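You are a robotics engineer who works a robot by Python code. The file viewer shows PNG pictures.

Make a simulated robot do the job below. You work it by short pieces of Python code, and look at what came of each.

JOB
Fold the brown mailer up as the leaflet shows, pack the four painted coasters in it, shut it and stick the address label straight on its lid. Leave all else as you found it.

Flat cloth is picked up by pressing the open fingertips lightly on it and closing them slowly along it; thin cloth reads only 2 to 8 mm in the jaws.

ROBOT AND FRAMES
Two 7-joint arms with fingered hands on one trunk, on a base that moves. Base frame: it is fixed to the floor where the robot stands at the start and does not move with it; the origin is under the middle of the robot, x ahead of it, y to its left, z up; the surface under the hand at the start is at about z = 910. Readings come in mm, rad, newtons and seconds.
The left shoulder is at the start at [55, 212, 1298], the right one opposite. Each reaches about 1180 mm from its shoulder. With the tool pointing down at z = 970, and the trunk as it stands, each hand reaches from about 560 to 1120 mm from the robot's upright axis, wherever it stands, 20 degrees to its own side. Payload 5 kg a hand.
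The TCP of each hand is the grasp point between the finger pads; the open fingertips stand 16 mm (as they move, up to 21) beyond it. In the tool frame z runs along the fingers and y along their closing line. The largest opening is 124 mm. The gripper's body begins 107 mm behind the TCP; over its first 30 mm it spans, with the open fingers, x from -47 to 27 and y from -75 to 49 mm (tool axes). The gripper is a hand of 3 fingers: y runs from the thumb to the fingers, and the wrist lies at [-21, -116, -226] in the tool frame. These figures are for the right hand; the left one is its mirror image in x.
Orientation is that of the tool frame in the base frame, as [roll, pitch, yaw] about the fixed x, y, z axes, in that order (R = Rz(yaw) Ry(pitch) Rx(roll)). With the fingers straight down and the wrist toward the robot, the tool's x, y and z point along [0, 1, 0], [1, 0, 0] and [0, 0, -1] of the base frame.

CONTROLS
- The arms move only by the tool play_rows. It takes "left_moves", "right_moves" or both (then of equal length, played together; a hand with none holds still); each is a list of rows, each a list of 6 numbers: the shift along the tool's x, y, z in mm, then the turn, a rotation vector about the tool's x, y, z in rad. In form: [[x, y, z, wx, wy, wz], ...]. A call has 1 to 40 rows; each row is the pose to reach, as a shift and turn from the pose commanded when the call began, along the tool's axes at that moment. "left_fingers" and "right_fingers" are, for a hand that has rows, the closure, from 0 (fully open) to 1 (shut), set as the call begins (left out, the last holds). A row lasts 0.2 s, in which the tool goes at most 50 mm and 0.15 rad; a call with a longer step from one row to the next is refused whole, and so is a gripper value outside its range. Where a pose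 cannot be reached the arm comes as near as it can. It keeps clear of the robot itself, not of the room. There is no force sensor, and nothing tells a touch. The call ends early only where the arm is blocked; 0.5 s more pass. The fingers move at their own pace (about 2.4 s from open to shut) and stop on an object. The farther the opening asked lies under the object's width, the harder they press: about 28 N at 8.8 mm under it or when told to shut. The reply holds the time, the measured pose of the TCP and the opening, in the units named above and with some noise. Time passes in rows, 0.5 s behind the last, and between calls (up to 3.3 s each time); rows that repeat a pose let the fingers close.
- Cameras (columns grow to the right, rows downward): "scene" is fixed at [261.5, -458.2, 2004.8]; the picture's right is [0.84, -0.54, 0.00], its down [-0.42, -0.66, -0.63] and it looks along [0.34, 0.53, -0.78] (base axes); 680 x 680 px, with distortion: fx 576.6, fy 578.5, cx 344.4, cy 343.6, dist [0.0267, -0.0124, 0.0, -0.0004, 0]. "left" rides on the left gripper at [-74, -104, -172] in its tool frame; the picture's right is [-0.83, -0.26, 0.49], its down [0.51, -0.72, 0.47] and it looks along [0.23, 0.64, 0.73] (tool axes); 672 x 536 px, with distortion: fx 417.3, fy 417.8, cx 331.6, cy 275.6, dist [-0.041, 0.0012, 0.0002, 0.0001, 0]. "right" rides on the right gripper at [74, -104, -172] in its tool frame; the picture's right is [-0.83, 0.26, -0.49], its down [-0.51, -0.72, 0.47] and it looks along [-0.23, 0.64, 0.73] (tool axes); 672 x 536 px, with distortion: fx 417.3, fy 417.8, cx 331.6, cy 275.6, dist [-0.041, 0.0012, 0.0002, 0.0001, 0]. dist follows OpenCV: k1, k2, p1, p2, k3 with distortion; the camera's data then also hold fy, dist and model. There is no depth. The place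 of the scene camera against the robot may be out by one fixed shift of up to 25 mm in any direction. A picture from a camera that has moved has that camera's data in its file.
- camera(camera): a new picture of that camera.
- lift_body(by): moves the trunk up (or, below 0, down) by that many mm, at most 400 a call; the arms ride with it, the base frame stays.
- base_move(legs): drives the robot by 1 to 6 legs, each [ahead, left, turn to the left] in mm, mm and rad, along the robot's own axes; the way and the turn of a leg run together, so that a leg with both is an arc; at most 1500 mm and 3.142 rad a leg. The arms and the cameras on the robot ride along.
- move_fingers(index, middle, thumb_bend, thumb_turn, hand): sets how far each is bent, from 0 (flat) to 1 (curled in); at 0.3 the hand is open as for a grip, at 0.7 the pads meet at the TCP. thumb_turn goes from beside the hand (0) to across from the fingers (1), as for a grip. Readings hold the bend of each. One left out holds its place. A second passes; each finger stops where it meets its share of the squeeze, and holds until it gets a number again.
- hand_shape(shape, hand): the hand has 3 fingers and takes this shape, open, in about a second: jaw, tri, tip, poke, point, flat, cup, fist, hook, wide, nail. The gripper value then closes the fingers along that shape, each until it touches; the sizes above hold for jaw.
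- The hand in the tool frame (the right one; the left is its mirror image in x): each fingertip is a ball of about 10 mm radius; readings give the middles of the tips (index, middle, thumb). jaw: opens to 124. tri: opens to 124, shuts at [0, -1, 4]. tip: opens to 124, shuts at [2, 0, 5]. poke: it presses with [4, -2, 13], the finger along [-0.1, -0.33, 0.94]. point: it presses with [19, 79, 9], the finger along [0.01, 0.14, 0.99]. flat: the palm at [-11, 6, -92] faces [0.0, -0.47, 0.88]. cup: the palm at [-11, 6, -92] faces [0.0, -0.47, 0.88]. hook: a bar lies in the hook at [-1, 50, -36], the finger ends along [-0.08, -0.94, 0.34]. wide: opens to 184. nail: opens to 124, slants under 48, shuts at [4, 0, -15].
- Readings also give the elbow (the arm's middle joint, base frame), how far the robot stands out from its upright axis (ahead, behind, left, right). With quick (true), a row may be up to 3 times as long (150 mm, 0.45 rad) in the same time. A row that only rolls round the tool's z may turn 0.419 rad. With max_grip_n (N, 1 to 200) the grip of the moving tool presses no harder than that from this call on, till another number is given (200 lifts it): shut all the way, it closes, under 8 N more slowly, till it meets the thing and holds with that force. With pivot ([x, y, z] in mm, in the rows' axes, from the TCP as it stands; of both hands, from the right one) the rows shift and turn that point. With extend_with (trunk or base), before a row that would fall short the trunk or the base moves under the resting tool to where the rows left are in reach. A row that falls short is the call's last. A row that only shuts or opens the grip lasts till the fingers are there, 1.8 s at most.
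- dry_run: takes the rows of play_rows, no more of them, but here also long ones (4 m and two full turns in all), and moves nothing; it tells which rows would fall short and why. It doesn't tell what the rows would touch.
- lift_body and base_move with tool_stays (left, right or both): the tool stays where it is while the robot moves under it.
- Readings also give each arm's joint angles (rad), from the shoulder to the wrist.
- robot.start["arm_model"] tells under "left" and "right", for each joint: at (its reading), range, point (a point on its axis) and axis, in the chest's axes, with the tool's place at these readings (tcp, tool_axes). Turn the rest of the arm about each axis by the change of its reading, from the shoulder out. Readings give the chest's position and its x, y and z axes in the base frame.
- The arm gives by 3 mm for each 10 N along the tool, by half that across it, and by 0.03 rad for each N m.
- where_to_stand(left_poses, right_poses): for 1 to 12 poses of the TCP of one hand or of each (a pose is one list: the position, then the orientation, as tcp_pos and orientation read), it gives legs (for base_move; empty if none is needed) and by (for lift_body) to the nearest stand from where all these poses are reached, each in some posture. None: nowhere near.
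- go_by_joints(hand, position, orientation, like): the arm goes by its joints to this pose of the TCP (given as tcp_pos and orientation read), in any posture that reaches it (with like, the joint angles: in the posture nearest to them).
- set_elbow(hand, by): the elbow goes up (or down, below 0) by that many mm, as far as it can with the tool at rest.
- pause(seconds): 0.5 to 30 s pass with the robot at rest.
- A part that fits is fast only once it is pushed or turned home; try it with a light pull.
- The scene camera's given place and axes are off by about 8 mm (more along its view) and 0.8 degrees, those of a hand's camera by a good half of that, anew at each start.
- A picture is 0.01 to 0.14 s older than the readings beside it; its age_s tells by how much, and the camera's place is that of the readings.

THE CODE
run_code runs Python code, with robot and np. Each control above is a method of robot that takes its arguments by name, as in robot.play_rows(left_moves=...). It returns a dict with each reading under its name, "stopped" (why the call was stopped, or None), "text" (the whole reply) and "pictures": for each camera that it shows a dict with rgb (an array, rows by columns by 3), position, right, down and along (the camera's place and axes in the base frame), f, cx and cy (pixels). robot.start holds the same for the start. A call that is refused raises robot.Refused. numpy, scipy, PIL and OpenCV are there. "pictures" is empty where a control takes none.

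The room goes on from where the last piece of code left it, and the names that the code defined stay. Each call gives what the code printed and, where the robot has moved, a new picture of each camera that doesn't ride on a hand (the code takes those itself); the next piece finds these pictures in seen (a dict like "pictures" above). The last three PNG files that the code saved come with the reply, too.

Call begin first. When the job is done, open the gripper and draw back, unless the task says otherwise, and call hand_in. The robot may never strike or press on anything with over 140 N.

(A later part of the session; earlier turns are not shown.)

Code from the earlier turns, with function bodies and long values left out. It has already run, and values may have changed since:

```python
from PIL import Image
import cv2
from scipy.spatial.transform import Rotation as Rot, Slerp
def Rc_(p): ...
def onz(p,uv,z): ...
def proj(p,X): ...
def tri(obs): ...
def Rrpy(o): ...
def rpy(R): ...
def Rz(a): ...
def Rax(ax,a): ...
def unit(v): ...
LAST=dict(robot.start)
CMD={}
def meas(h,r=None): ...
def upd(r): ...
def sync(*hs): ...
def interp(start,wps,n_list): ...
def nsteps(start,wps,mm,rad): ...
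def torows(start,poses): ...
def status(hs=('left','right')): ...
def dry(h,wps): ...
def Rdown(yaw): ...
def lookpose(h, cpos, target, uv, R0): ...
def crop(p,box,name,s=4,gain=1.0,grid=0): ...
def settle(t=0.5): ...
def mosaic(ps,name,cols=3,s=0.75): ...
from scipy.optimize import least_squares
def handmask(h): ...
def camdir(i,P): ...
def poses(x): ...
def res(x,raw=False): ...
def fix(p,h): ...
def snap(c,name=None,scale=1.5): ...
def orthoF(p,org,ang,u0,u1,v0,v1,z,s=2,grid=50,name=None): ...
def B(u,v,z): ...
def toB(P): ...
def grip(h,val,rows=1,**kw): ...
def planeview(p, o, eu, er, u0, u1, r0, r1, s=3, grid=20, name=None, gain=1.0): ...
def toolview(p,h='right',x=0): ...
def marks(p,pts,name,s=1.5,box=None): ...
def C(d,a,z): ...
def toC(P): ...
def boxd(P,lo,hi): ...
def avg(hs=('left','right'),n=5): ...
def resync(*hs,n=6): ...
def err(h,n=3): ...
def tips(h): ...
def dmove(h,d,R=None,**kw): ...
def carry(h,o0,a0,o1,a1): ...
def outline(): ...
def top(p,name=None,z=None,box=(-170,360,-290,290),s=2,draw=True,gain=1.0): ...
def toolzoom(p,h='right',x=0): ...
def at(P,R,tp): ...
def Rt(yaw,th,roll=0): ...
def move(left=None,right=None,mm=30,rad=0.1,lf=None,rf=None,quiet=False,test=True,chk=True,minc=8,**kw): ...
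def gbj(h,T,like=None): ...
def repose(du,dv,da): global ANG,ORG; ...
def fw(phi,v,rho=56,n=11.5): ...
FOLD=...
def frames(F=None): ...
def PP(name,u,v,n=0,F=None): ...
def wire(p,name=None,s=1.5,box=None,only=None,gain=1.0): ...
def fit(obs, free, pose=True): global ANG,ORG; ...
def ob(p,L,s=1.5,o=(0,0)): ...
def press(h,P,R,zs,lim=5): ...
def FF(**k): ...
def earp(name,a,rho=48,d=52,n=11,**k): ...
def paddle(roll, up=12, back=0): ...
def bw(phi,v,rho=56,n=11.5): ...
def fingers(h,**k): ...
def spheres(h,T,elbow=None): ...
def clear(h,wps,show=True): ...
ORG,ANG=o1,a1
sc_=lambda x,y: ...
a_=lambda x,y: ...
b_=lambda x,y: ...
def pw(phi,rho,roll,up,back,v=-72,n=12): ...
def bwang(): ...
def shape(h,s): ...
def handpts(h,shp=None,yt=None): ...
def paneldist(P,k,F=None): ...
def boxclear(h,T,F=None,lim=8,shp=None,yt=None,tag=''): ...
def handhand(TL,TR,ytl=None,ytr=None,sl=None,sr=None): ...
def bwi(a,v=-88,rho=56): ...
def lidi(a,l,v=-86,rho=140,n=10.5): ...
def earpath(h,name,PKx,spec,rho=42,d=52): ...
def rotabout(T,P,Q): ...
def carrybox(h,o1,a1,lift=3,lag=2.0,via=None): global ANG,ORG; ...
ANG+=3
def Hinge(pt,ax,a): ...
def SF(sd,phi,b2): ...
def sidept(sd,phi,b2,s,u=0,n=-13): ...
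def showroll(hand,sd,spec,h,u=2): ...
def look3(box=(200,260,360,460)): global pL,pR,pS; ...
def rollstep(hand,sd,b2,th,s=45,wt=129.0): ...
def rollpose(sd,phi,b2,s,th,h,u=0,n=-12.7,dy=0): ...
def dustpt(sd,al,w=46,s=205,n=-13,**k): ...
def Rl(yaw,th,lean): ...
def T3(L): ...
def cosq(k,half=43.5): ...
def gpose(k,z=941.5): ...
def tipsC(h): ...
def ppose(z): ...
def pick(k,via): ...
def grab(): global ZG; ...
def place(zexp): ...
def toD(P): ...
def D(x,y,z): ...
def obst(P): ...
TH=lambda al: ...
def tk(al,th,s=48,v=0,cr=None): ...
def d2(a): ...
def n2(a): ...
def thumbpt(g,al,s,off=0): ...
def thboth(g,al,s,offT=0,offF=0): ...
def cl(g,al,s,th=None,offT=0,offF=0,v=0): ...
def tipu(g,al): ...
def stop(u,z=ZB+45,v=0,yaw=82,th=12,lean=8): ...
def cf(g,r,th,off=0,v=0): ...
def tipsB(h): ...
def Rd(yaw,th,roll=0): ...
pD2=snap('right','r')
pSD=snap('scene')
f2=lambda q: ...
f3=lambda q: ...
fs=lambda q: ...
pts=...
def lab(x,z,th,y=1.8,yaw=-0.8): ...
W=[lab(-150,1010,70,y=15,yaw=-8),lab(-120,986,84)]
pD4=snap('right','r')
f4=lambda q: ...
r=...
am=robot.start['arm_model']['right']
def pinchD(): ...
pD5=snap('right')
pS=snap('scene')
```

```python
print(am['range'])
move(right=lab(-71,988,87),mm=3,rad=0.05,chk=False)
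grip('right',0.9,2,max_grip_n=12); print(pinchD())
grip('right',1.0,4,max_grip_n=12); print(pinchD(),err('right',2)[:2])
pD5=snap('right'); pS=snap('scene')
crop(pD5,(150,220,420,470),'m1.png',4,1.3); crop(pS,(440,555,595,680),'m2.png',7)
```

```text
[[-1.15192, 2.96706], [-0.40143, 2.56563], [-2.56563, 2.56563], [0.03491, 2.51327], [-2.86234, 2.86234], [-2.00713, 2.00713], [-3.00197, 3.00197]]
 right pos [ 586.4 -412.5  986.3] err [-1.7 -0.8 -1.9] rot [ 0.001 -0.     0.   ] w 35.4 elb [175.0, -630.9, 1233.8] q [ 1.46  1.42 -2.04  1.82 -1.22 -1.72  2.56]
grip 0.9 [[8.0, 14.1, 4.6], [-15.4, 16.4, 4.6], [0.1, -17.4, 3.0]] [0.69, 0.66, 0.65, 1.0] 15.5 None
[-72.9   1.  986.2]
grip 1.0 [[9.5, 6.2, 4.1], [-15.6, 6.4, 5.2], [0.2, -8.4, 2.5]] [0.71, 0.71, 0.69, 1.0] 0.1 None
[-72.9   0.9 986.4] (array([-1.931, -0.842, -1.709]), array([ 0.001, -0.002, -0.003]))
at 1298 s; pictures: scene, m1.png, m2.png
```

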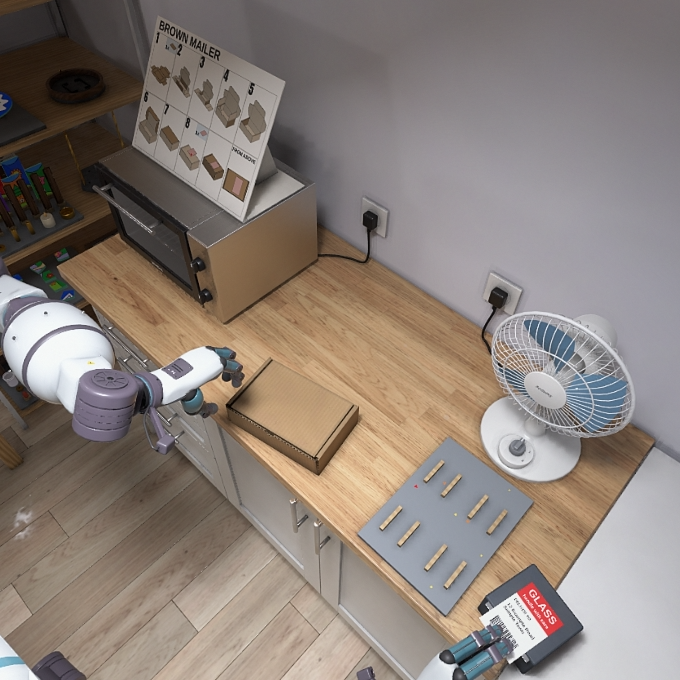

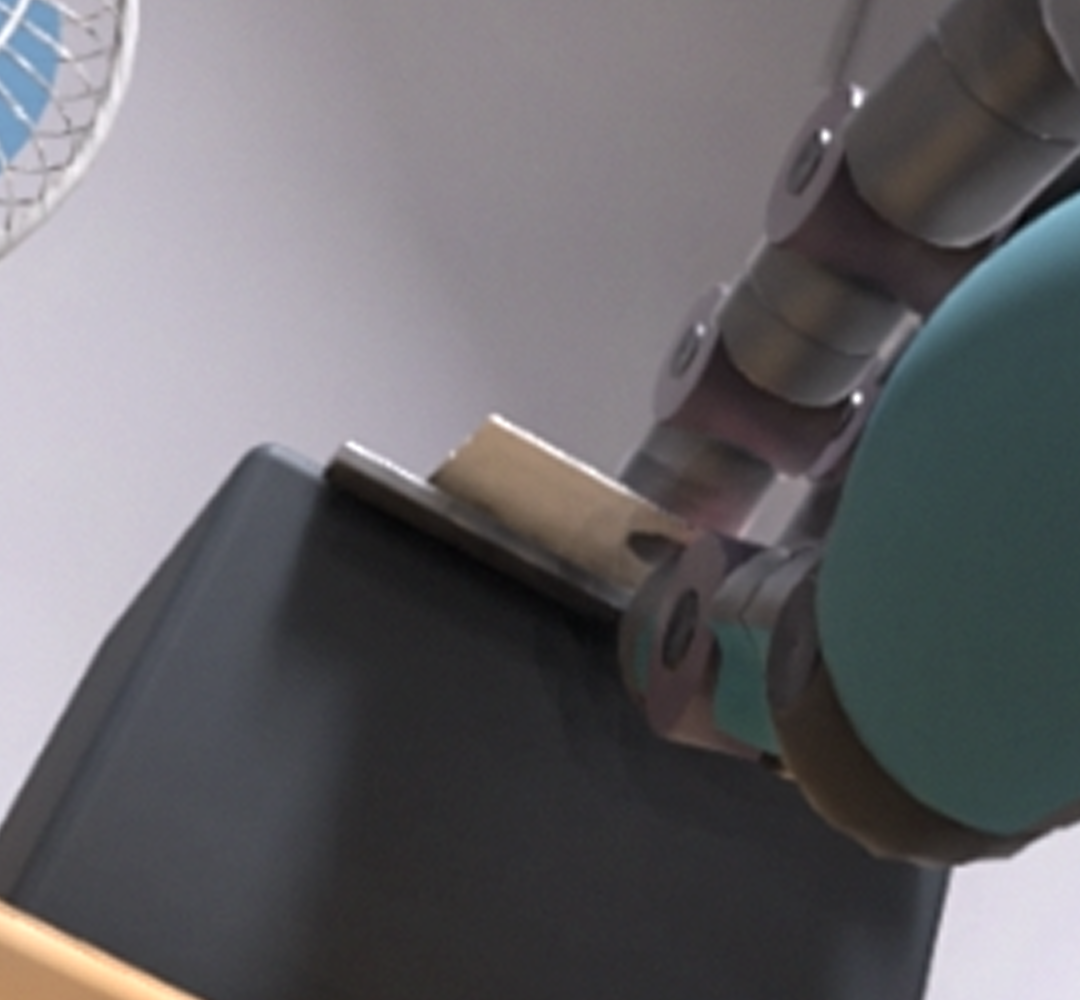

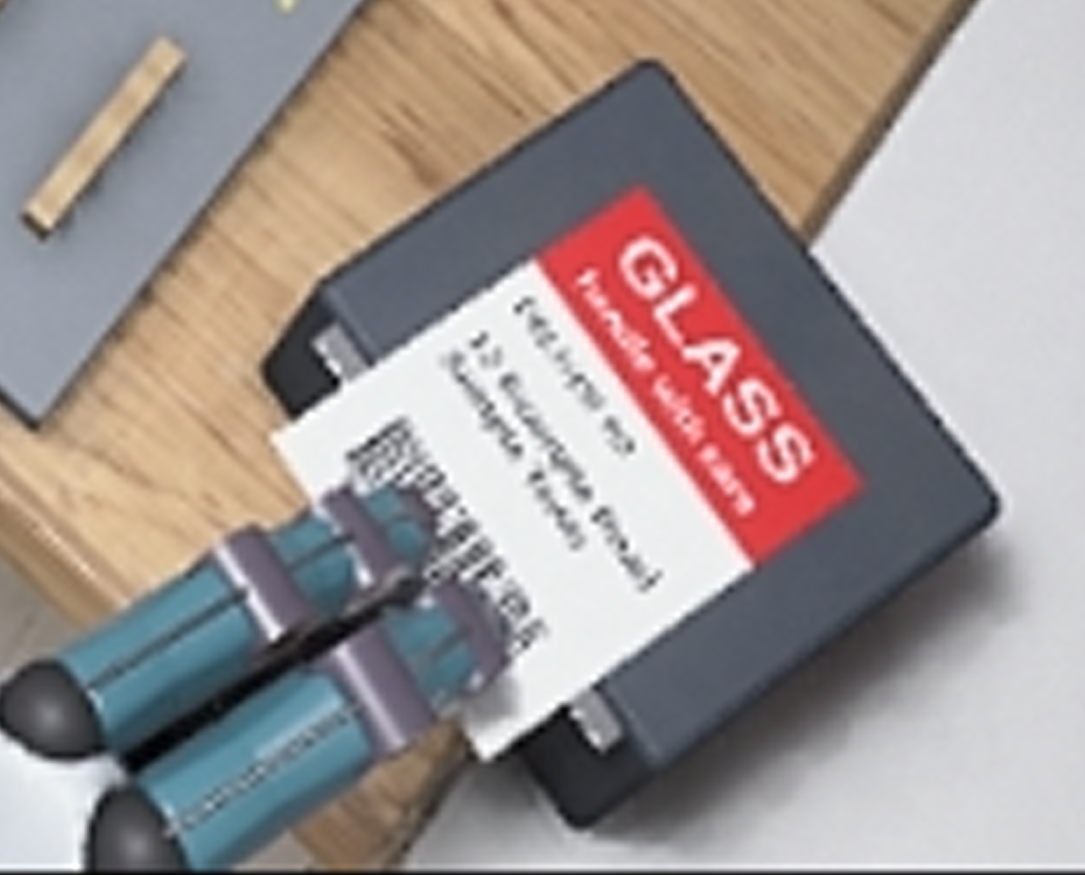

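```python
move(right=[lab(-71,994,84),lab(-70.5,1000,80)],mm=2,rad=0.02,chk=False)
settle(0.5); print(pinchD(),err('right',2))
pD5=snap('right'); pS=snap('scene')
crop(pD5,(100,200,420,470),'m1.png',3.4,1.3); crop(pS,(440,555,595,680),'m2.png',7)
```

```text
right pos [ 588.5 -412.2  999.4] err [-0.2 -0.5 -1.3] rot [-0.001  0.004 -0.005] w 0.5 elb [148.6, -648.4, 1254.2] q [ 1.5   1.5  -2.    1.92 -1.16 -1.56  2.51]
[-70.8   1.5 998.8] (array([-0.336, -0.13 , -1.145]), array([-0.001,  0.003, -0.006]), array([[  9.5 ,   6.2 ,   4.1 ],
       [-15.55,   5.55,   4.2 ],
       [  0.25,  -9.7 ,   3.05]]))
at 1302 s; pictures: scene, m1.png, m2.png
```

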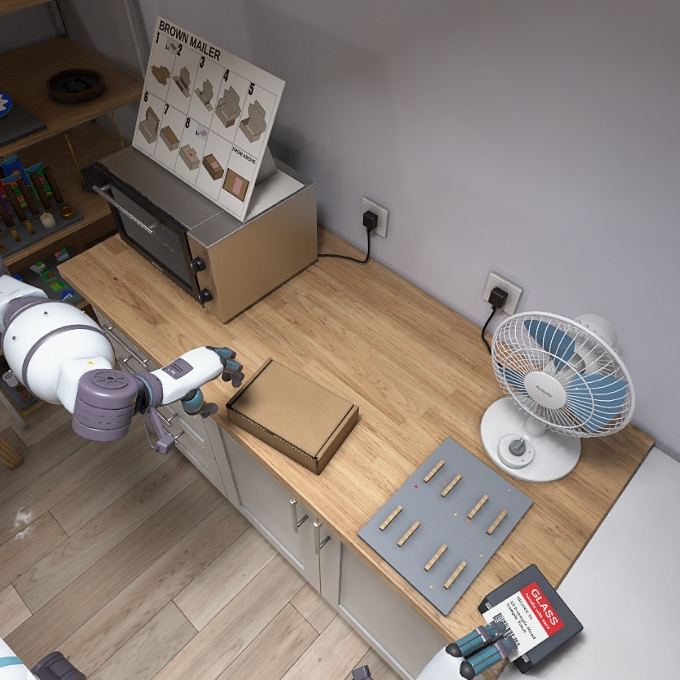

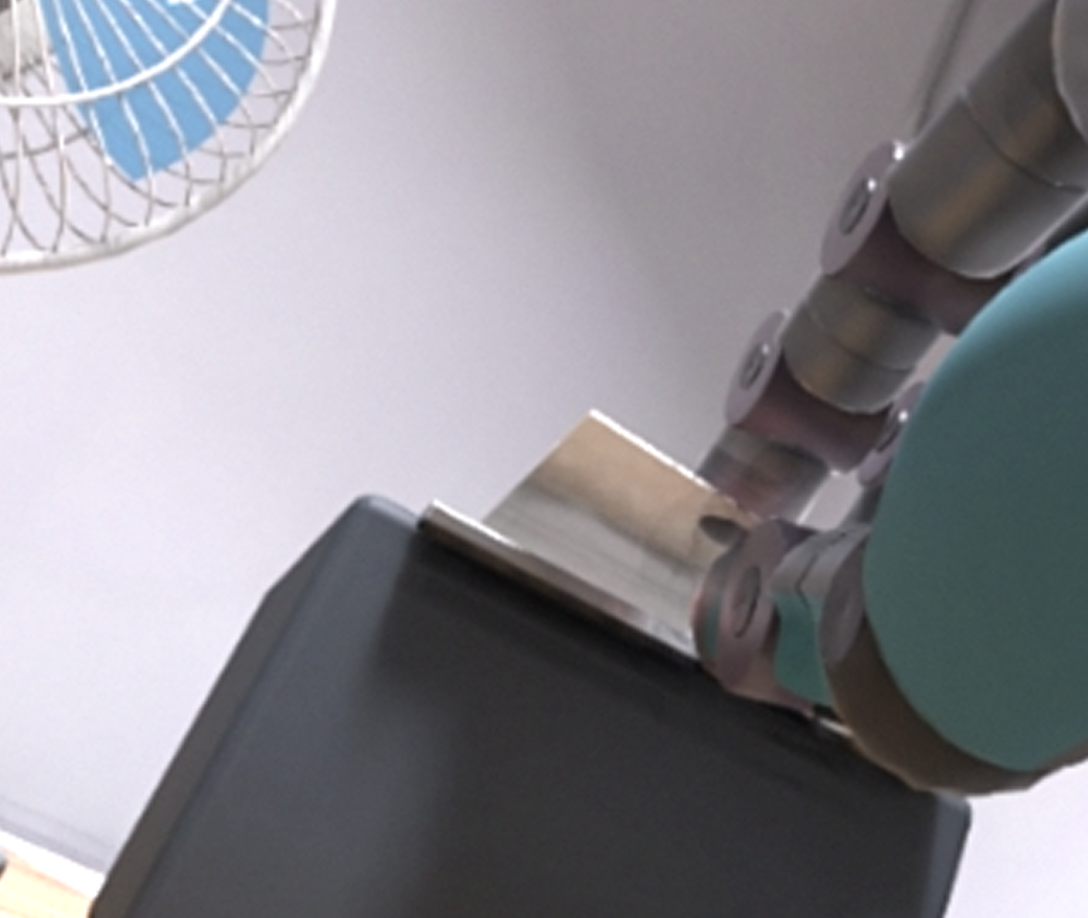

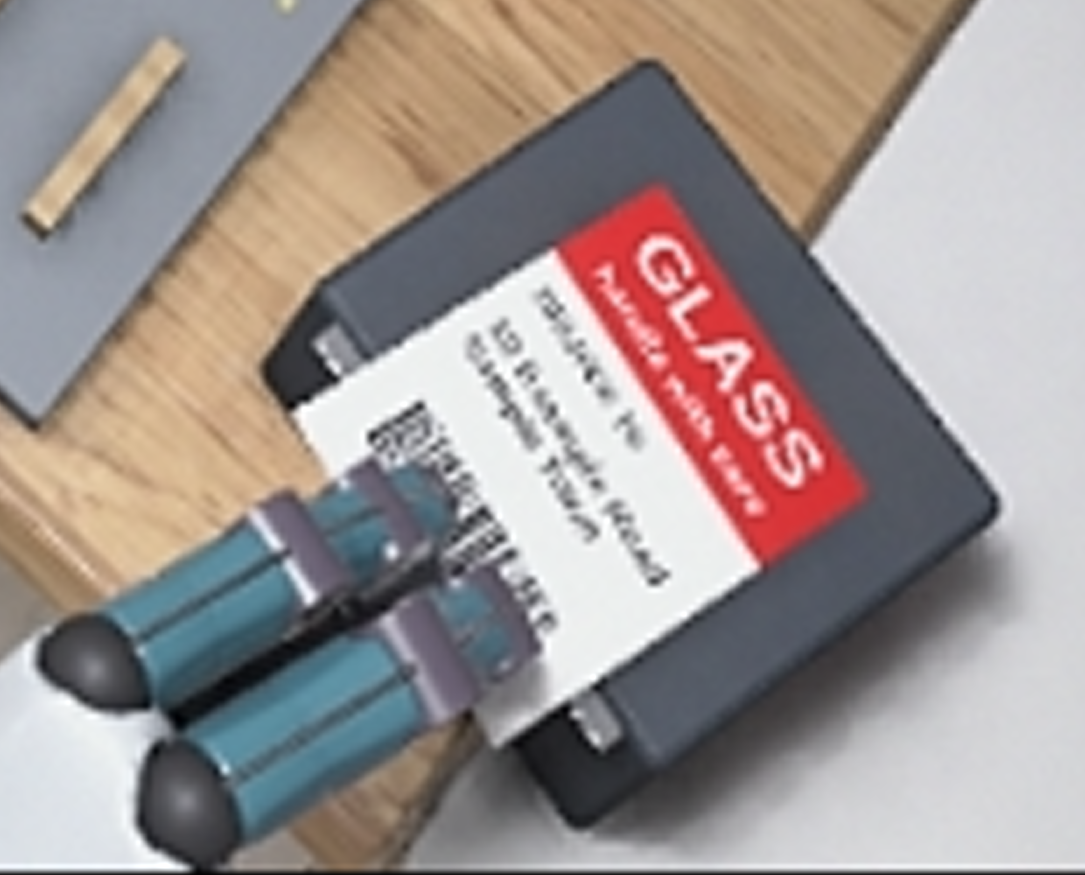

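```python
move(right=[lab(-72,1012,79),lab(-76,1050,78)],mm=4,rad=0.02,chk=False)
settle(0.5); print(pinchD(),err('right',2))
pD6=snap('right','r'); pS6=snap('scene')
crop(pS6,(440,525,620,680),'m2.png',6)
```

```text
right pos [ 583.8 -411.4 1048.4] err [ 0.6  0.2 -2.4] rot [-0.003  0.002  0.   ] w 0.2 elb [110.3, -665.3, 1277.9] q [ 1.53  1.61 -1.94  2.03 -1.13 -1.44  2.46]
[ -75.2    1.9 1047.4] (array([ 0.886,  0.106, -2.682]), array([-0.003, -0.   , -0.001]), array([[  9.5,   6.2,   4.1],
       [-15.8,   5. ,   4.1],
       [  0.7,  -9.7,   2.7]]))
at 1306 s; pictures: scene, r.png, m2.png
```

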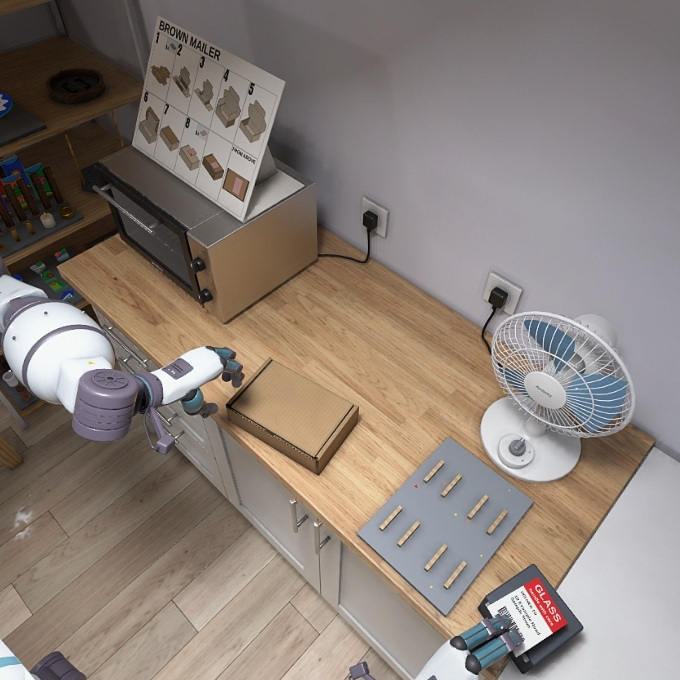

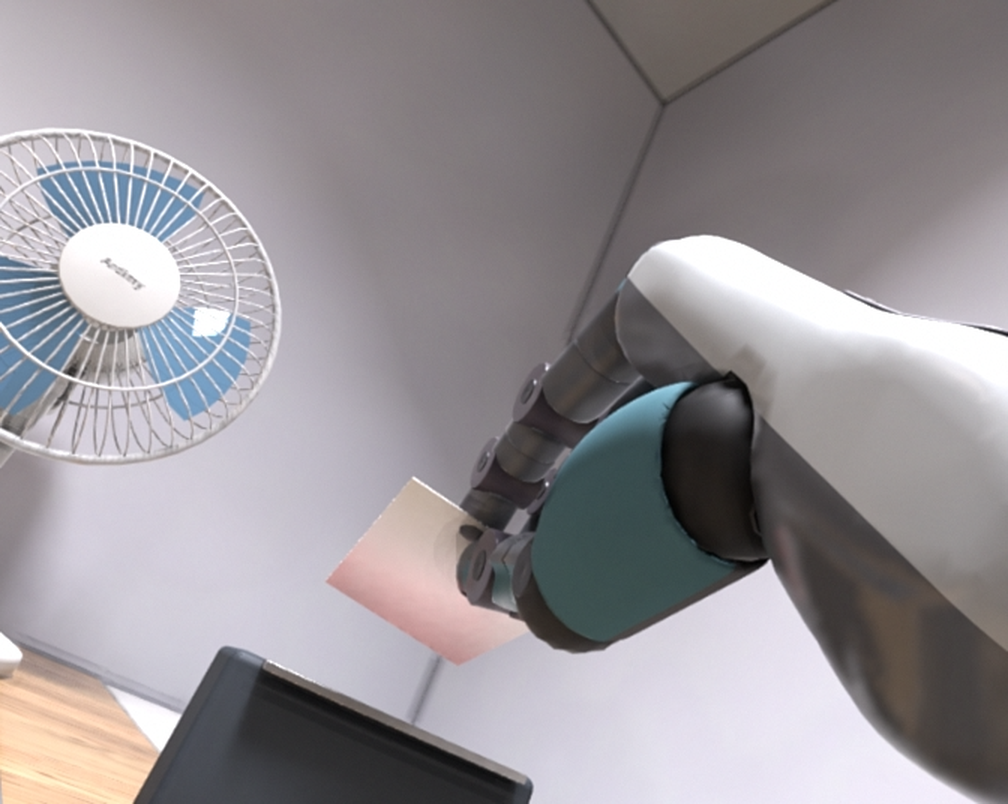

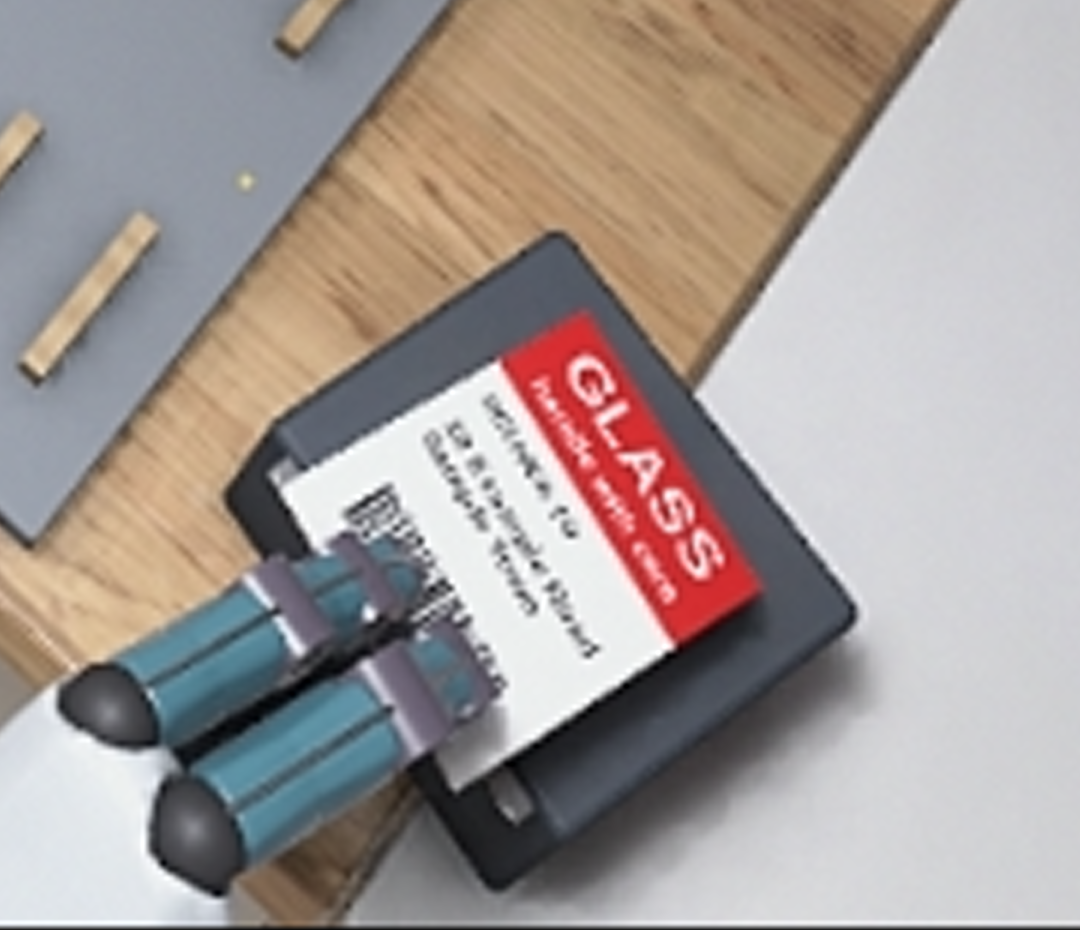

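```python
LW,LH=76.3,115.5
LC={'nearL':(-LH/2,LW/2,0),'nearR':(-LH/2,-LW/2,0),'farL':(LH/2,LW/2,0),'farR':(LH/2,-LW/2,0),'redL':(LH/2-35,LW/2,0),'redR':(LH/2-35,-LW/2,0)}
def labfit(obs,T,x0=None,extra=None):
    # label pose in tool frame; obs: (pic,pixel,corner,weight)
    R0=np.array([[0,0,1],[1,0,0],[0,1,0]],float).T
    def pose(x): return x[:3],Rot.from_rotvec(x[3:]).as_matrix()@R0
    def r(x):
        c,R=pose(x); o=[]
        for p,px,k,w in obs:
            Tp=p['tcp']['right'] if T is None else T
            o.append(w*(proj(p,Tp[0]+Tp[1]@(c+R@np.array(LC[k])))-np.array(px)))
        o.append([0.7*((np.array([0,-1.8,3.8])-c)@R[:,2])])
        return np.concatenate(o)
    s=least_squares(r,np.array([0,-8,50,0.15,0,0.]) if x0 is None else x0)
    print('x',s.x[:3].round(1),np.degrees(s.x[3:]).round(1),'res',s.fun.round(1))
    return pose(s.x),s.x
crop(pD6,(200,300,380,460),'m1.png',6)
f6=lambda q:np.array(q)/6+[440,525]
obs=[(pD6,np.array(q)/1.5,k,1) for k,q in (('nearL',(414,477)),('farL',(327,581)),('farR',(459,665)))]+[(pS6,f6(q),k,0.5) for k,q in (('nearL',(282,481)),('nearR',(454,792)),('farL',(584,308)),('farR',(763,593)))]
LT,Lx=labfit(obs,None)
for k in LC: print(k,(LT[0]+LT[1]@LC[k]).round(1),toD(meas('right')[0]+meas('right')[1]@(LT[0]+LT[1]@LC[k])).round(1))
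```

```text
x [-2.7 -1.6 51.4] [ 0.6 -2.7  7.5] res [-0.4 -0.1 -0.3 -0.2 -0.2  0.  -0.2  1.3 -0.1  1.1  0.8  0.9  0.6  0.7 -0.6]
nearL [37.8  4.1 -4.5] [ -82.    39.9 1053.1]
nearR [-37.8  -5.8  -8.1] [ -88.7  -35.6 1044.4]
farL [ 32.5   2.6 110.9] [  30.4   32.8 1027.6]
farR [-43.1  -7.3 107.2] [  23.7  -42.7 1019. ]
redL [34.1  3.1 75.9] [  -3.7   35.  1035.3]
redR [-41.5  -6.8  72.3] [ -10.4  -40.5 1026.7]
at 1306 s; pictures: m1.png
```

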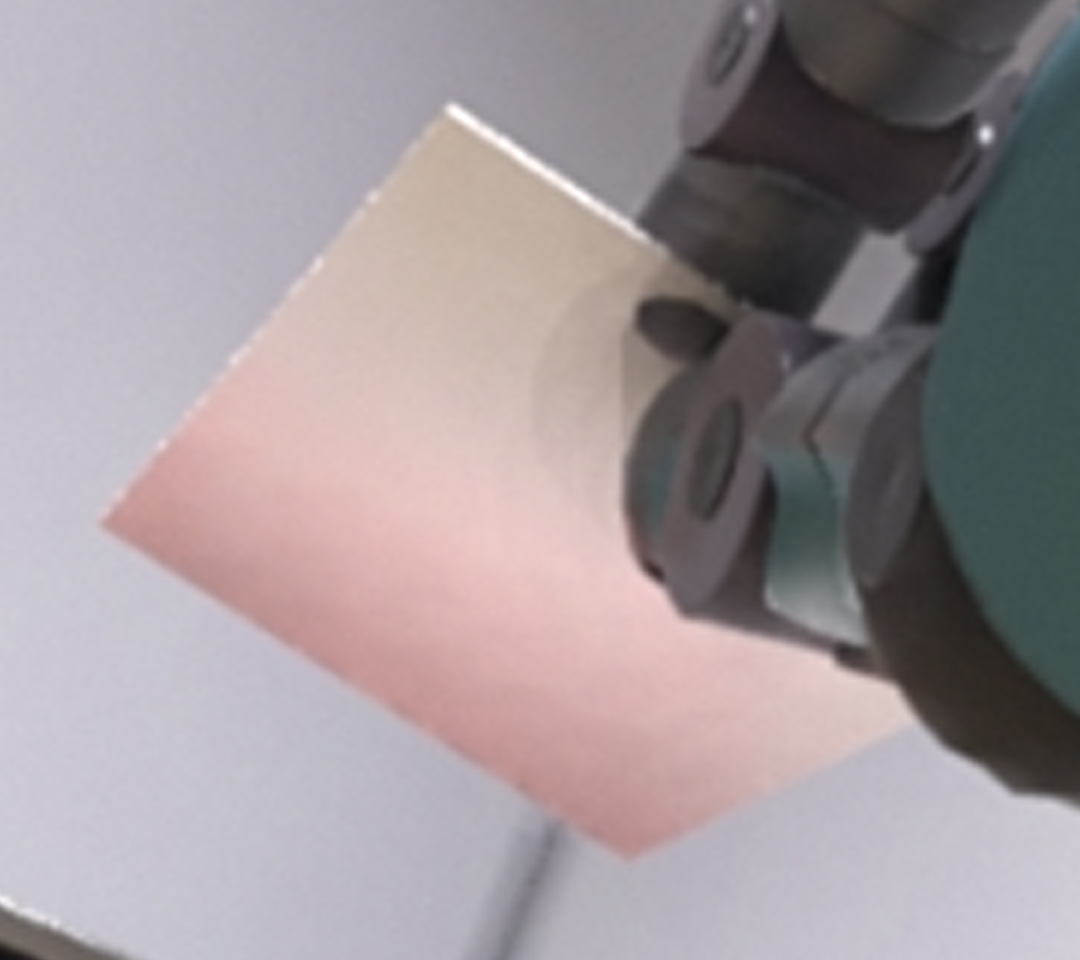

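```python
W=[(B(-60,110,1120),Rt(-35,15)),(B(20,90,1090),Rt(-70,10))]
print(clear('left',W,show=False))
move(left=W,mm=20,rad=0.08)
shape('left','poke'); settle(0.5); print(LAST['left_fingertips'])
FOLD['lid']=93.5; FOLD['tuck']=88
pL=snap('left'); pS=snap('scene')
wire(pL,'l.png',only=['lid','brL','brR','front']); wire(pS,'s.png',6,(210,340,380,490),only=['lid','brL','brR','front'])
```

```text
{'oven': (122, 0), 'leaf': (173, 0), 'fan': (376, 5), 'counter': (240, 6), 'mat': (371, 6), 'wall': (448, 14), 'disp': (547, 13), 'other': 443}
 left pos [ 508.9  235.4 1090.7] err [ 0.6 -0.9  0.7] rot [ 0.001 -0.004  0.002] w 42.5 elb [40.3, 587.3, 1237.6] q [ 1.78  0.75 -1.34  1.75  1.61 -0.89 -0.21]
poke [[-3.7, 8.0, 5.9], [12.9, -2.5, -53.9], [-13.5, -0.7, -45.8]] [0.67, 0.91, 1.0, 0.93] 0.6 None
[[-5.4, 1.1, 3.8], [12.9, -3.6, -56.5], [-9.1, -5.5, -50.2]]
at 1312 s; pictures: scene, l.png, s.png
```

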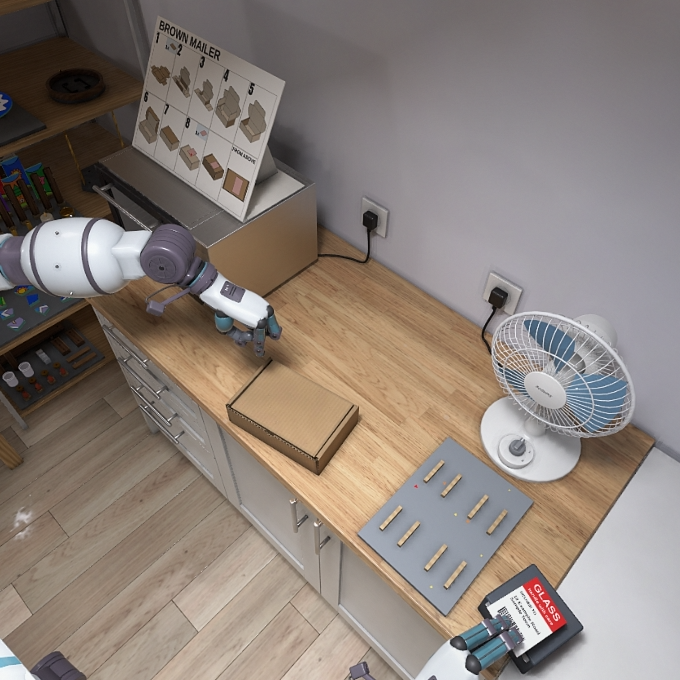

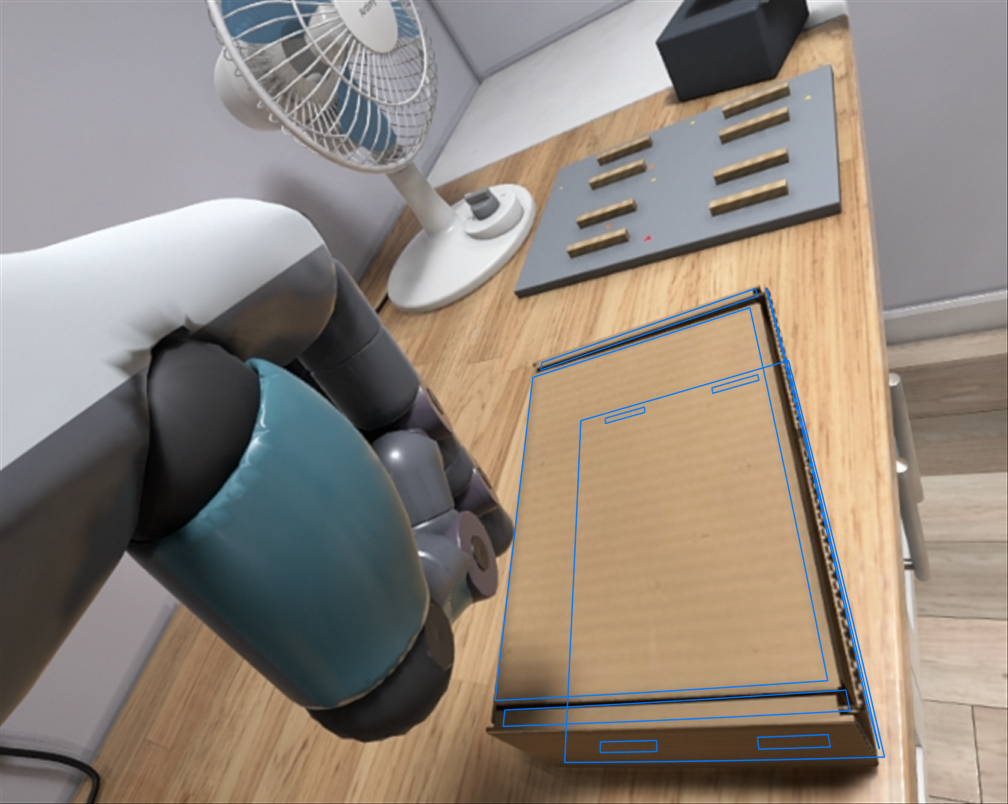

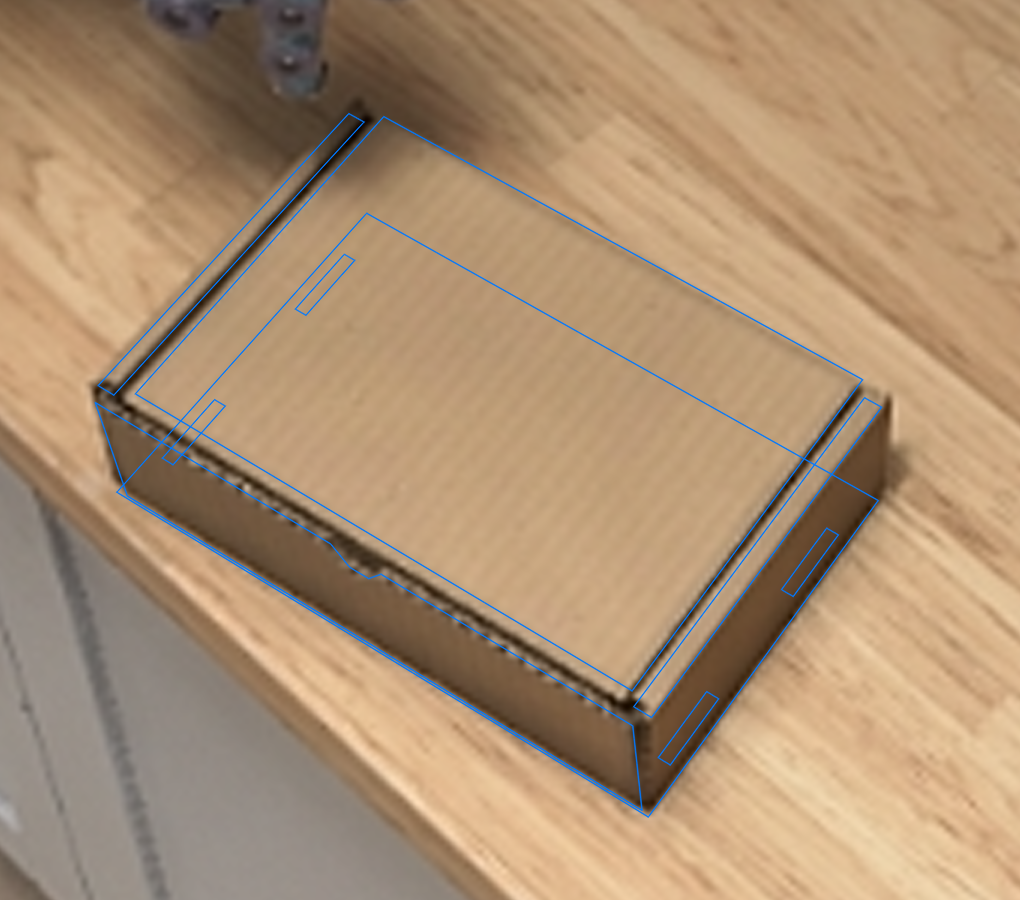

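```python
pBL,pBS=pL,pS
a=orthoF(pL,ORG,ANG,-100,100,-135,135,982,3.6,20,'m1.png'); b=orthoF(pS,ORG,ANG,-100,100,-135,135,982,3.6,20,'m2.png')
```

```text
at 1312 s; pictures: m1.png, m2.png
```

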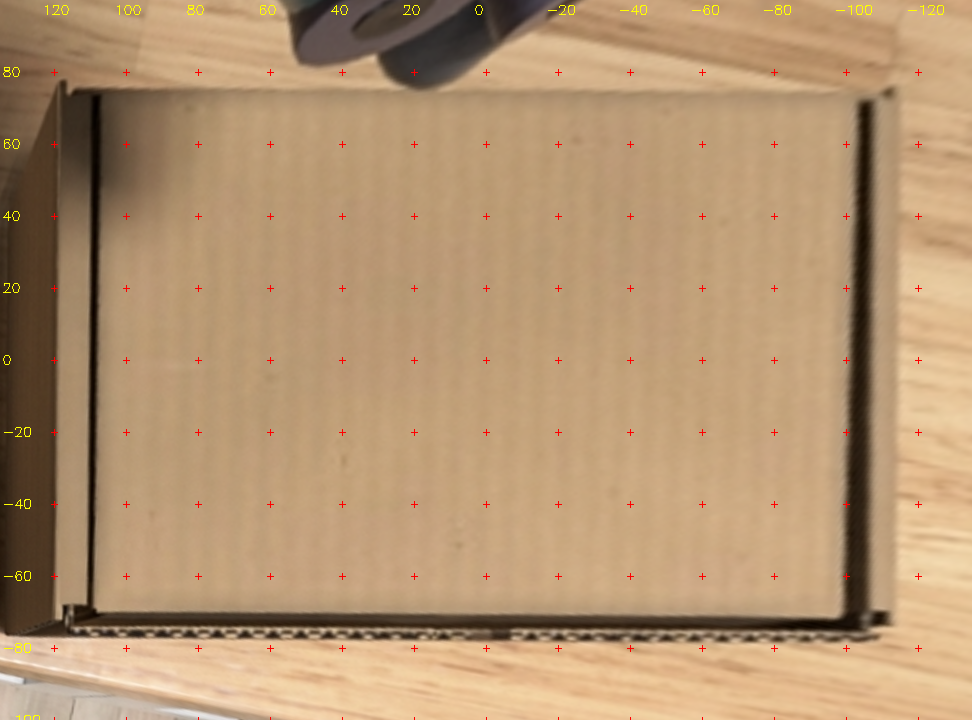

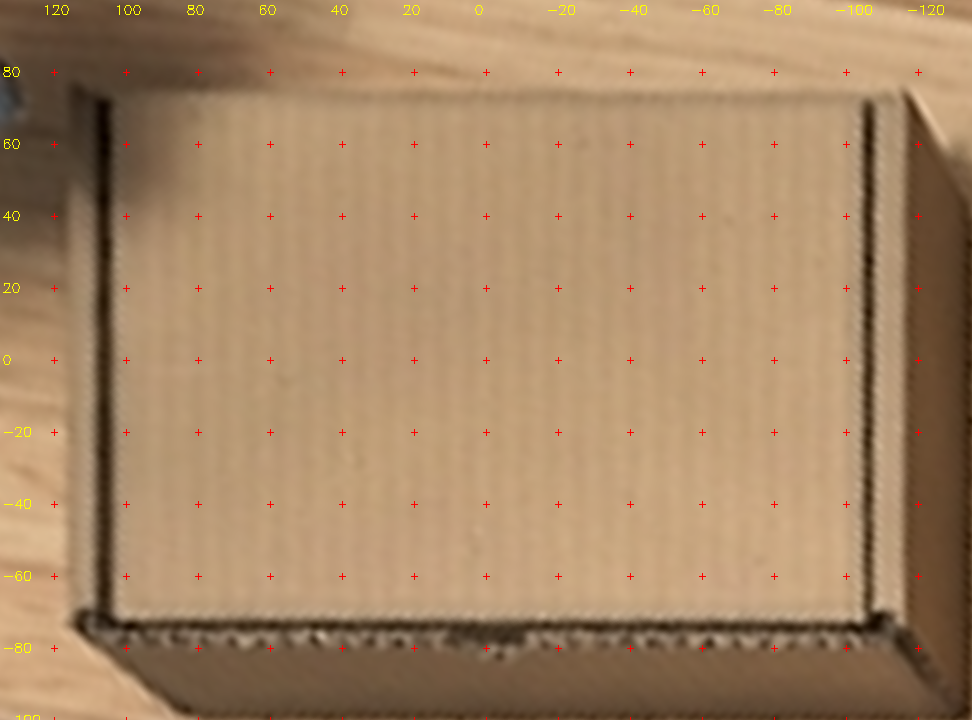

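```python
UF,VF,AF,ZL=58.7,-20.0,-0.3,982.5
def labT(tilt,dz=0,du=0,dv=0,da=0):
    R=Rz(ANG+AF+da)@Rax([0,1,0],tilt); c=B(UF+du,VF+dv,ZL+dz)-R@np.array([LH/2,0,0])
    Rt_=R@LT[1].T; return (c-Rt_@LT[0],Rt_)
FOLD['lid']=93.2
for t in (14,16,18):
    T=labT(t); print(t,'pinch',toB(T[0]+T[1]@[0,-1.8,3.8]).round(1)); boxclear('right',T,lim=12,yt=8)
W=[lab(-130,1085,76),(C(430,-330,1095),Rz(12)@labT(16)[1]@np.eye(3) if False else Rz(-12)@labT(16)[1]),labT(16,70,-20,-60),labT(16,30)]
print(clear('right',W,show=False))
r=robot.dry_run(right_moves=torows(CMD['right'],W+[labT(16,0),labT(16,0,-40)])); print(r['text'])
for T in W: print(toC(T[0]).round(),[toC(T[0]+T[1]@(LT[0]+LT[1]@LC[k])).round().tolist() for k in ('farL','farR')])
```

```text
14 pinch [ -43.8  -19.1 1007.1]
 [('front', 'tip_', 8), ('front', 'tmid', 9), ('lid', 'tip_', 6), ('lid', 'tipT', 11), ('tuck', 'tip_', 7)]
16 pinch [ -42.8  -19.1 1010.7]
 [('front', 'tip_', 12), ('lid', 'tip_', 10), ('tuck', 'tip_', 11)]
18 pinch [ -41.8  -19.1 1014.2]
 []
{'oven': (340, 13), 'leaf': (398, 13), 'fan': (306, 14), 'counter': (100, 6), 'mat': (117, 6), 'wall': (513, 14), 'disp': (46, 15), 'other': 92}
every row is in reach
right fingertips at the last pose, as now bent (base frame): [[459.0, 103.0, 1017.0], [470.0, 83.0, 1018.0], [459.0, 92.0, 1002.0]]
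[ 411. -528. 1086.] [[524.0, -528.0, 1062.0], [498.0, -599.0, 1053.0]]
[ 430. -330. 1095.] [[536.0, -296.0, 1064.0], [533.0, -372.0, 1064.0]]
[ 497.  -78. 1083.] [[593.0, -23.0, 1052.0], [607.0, -98.0, 1052.0]]
[ 506.  -16. 1043.] [[602.0, 40.0, 1012.0], [616.0, -35.0, 1012.0]]
at 1312 s; pictures: scene
```

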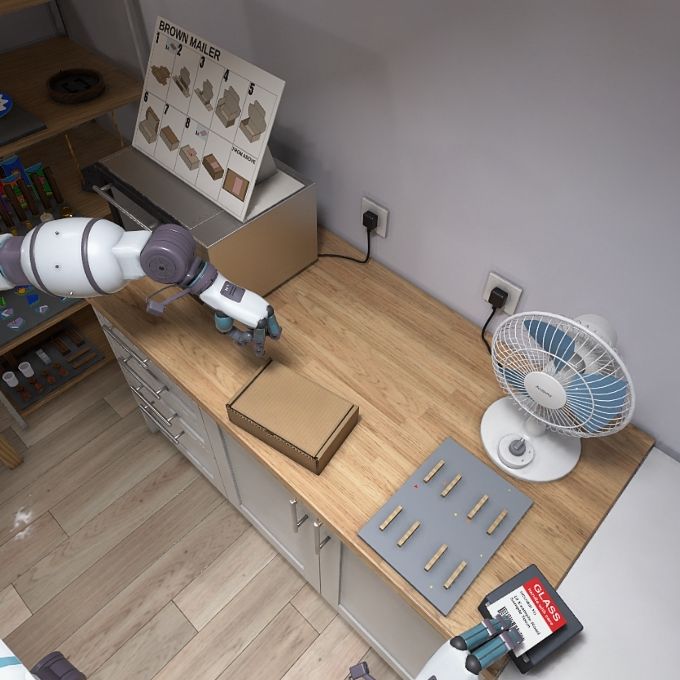

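```python
W=[lab(-90,1085,76),(C(480,-330,1095),Rz(-12)@labT(15)[1]),labT(15,70,-10,-60),labT(15,30)]
move(right=W,mm=14,rad=0.04)
settle(0.5); print(LAST['right_fingertips'])
def labwire(p,name,s=1.5,box=None,gain=1.0,target=True,T=None):
    box=box or (0,0,p['rgb'].shape[1],p['rgb'].shape[0]); im=crop(p,box,None,s,gain).copy(); T=T or p['tcp']['right']
    Q=[([T[0]+T[1]@(LT[0]+LT[1]@LC[k]) for k in ('nearL','nearR','farR','farL')],(0,120,255))]
    if target: Q.append(([B(UF-LH*a,VF+LW/2*b,ZL-2.3*a) for a,b in ((1,1),(1,-1),(0,-1),(0,1))],(0,200,0)))
    for X,col in Q:
        X=np.array(X+[X[0]]); X=np.vstack([np.linspace(a,b,8) for a,b in zip(X[:-1],X[1:])]); uv=(proj(p,X)+0.0-box[:2])*s
        cv2.polylines(im,[np.round(uv*8).astype(np.int32)],False,col,1,cv2.LINE_AA,3)
    Image.fromarray(im).save(name)
pL=snap('left'); pS=snap('scene'); pR=snap('right')
labwire(pL,'l.png',2.5,(280,150,672,536)); labwire(pR,'r.png',3,(100,240,440,536)); labwire(pS,'s.png',6,(210,340,380,490))
```

```text
right pos [ 495.   109.9 1039.7] err [ 1.5  0.5 -1.9] rot [-0.    -0.    -0.003] w 0.2 elb [339.2, -444.6, 1149.8] q [ 1.53  0.88 -1.86  2.15 -1.08 -1.38  1.9 ]
[[7.7, 8.6, 3.9], [-14.6, 4.1, 3.9], [0.1, -9.9, 2.7]]
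at 1322 s; pictures: scene, l.png, r.png, s.png
```

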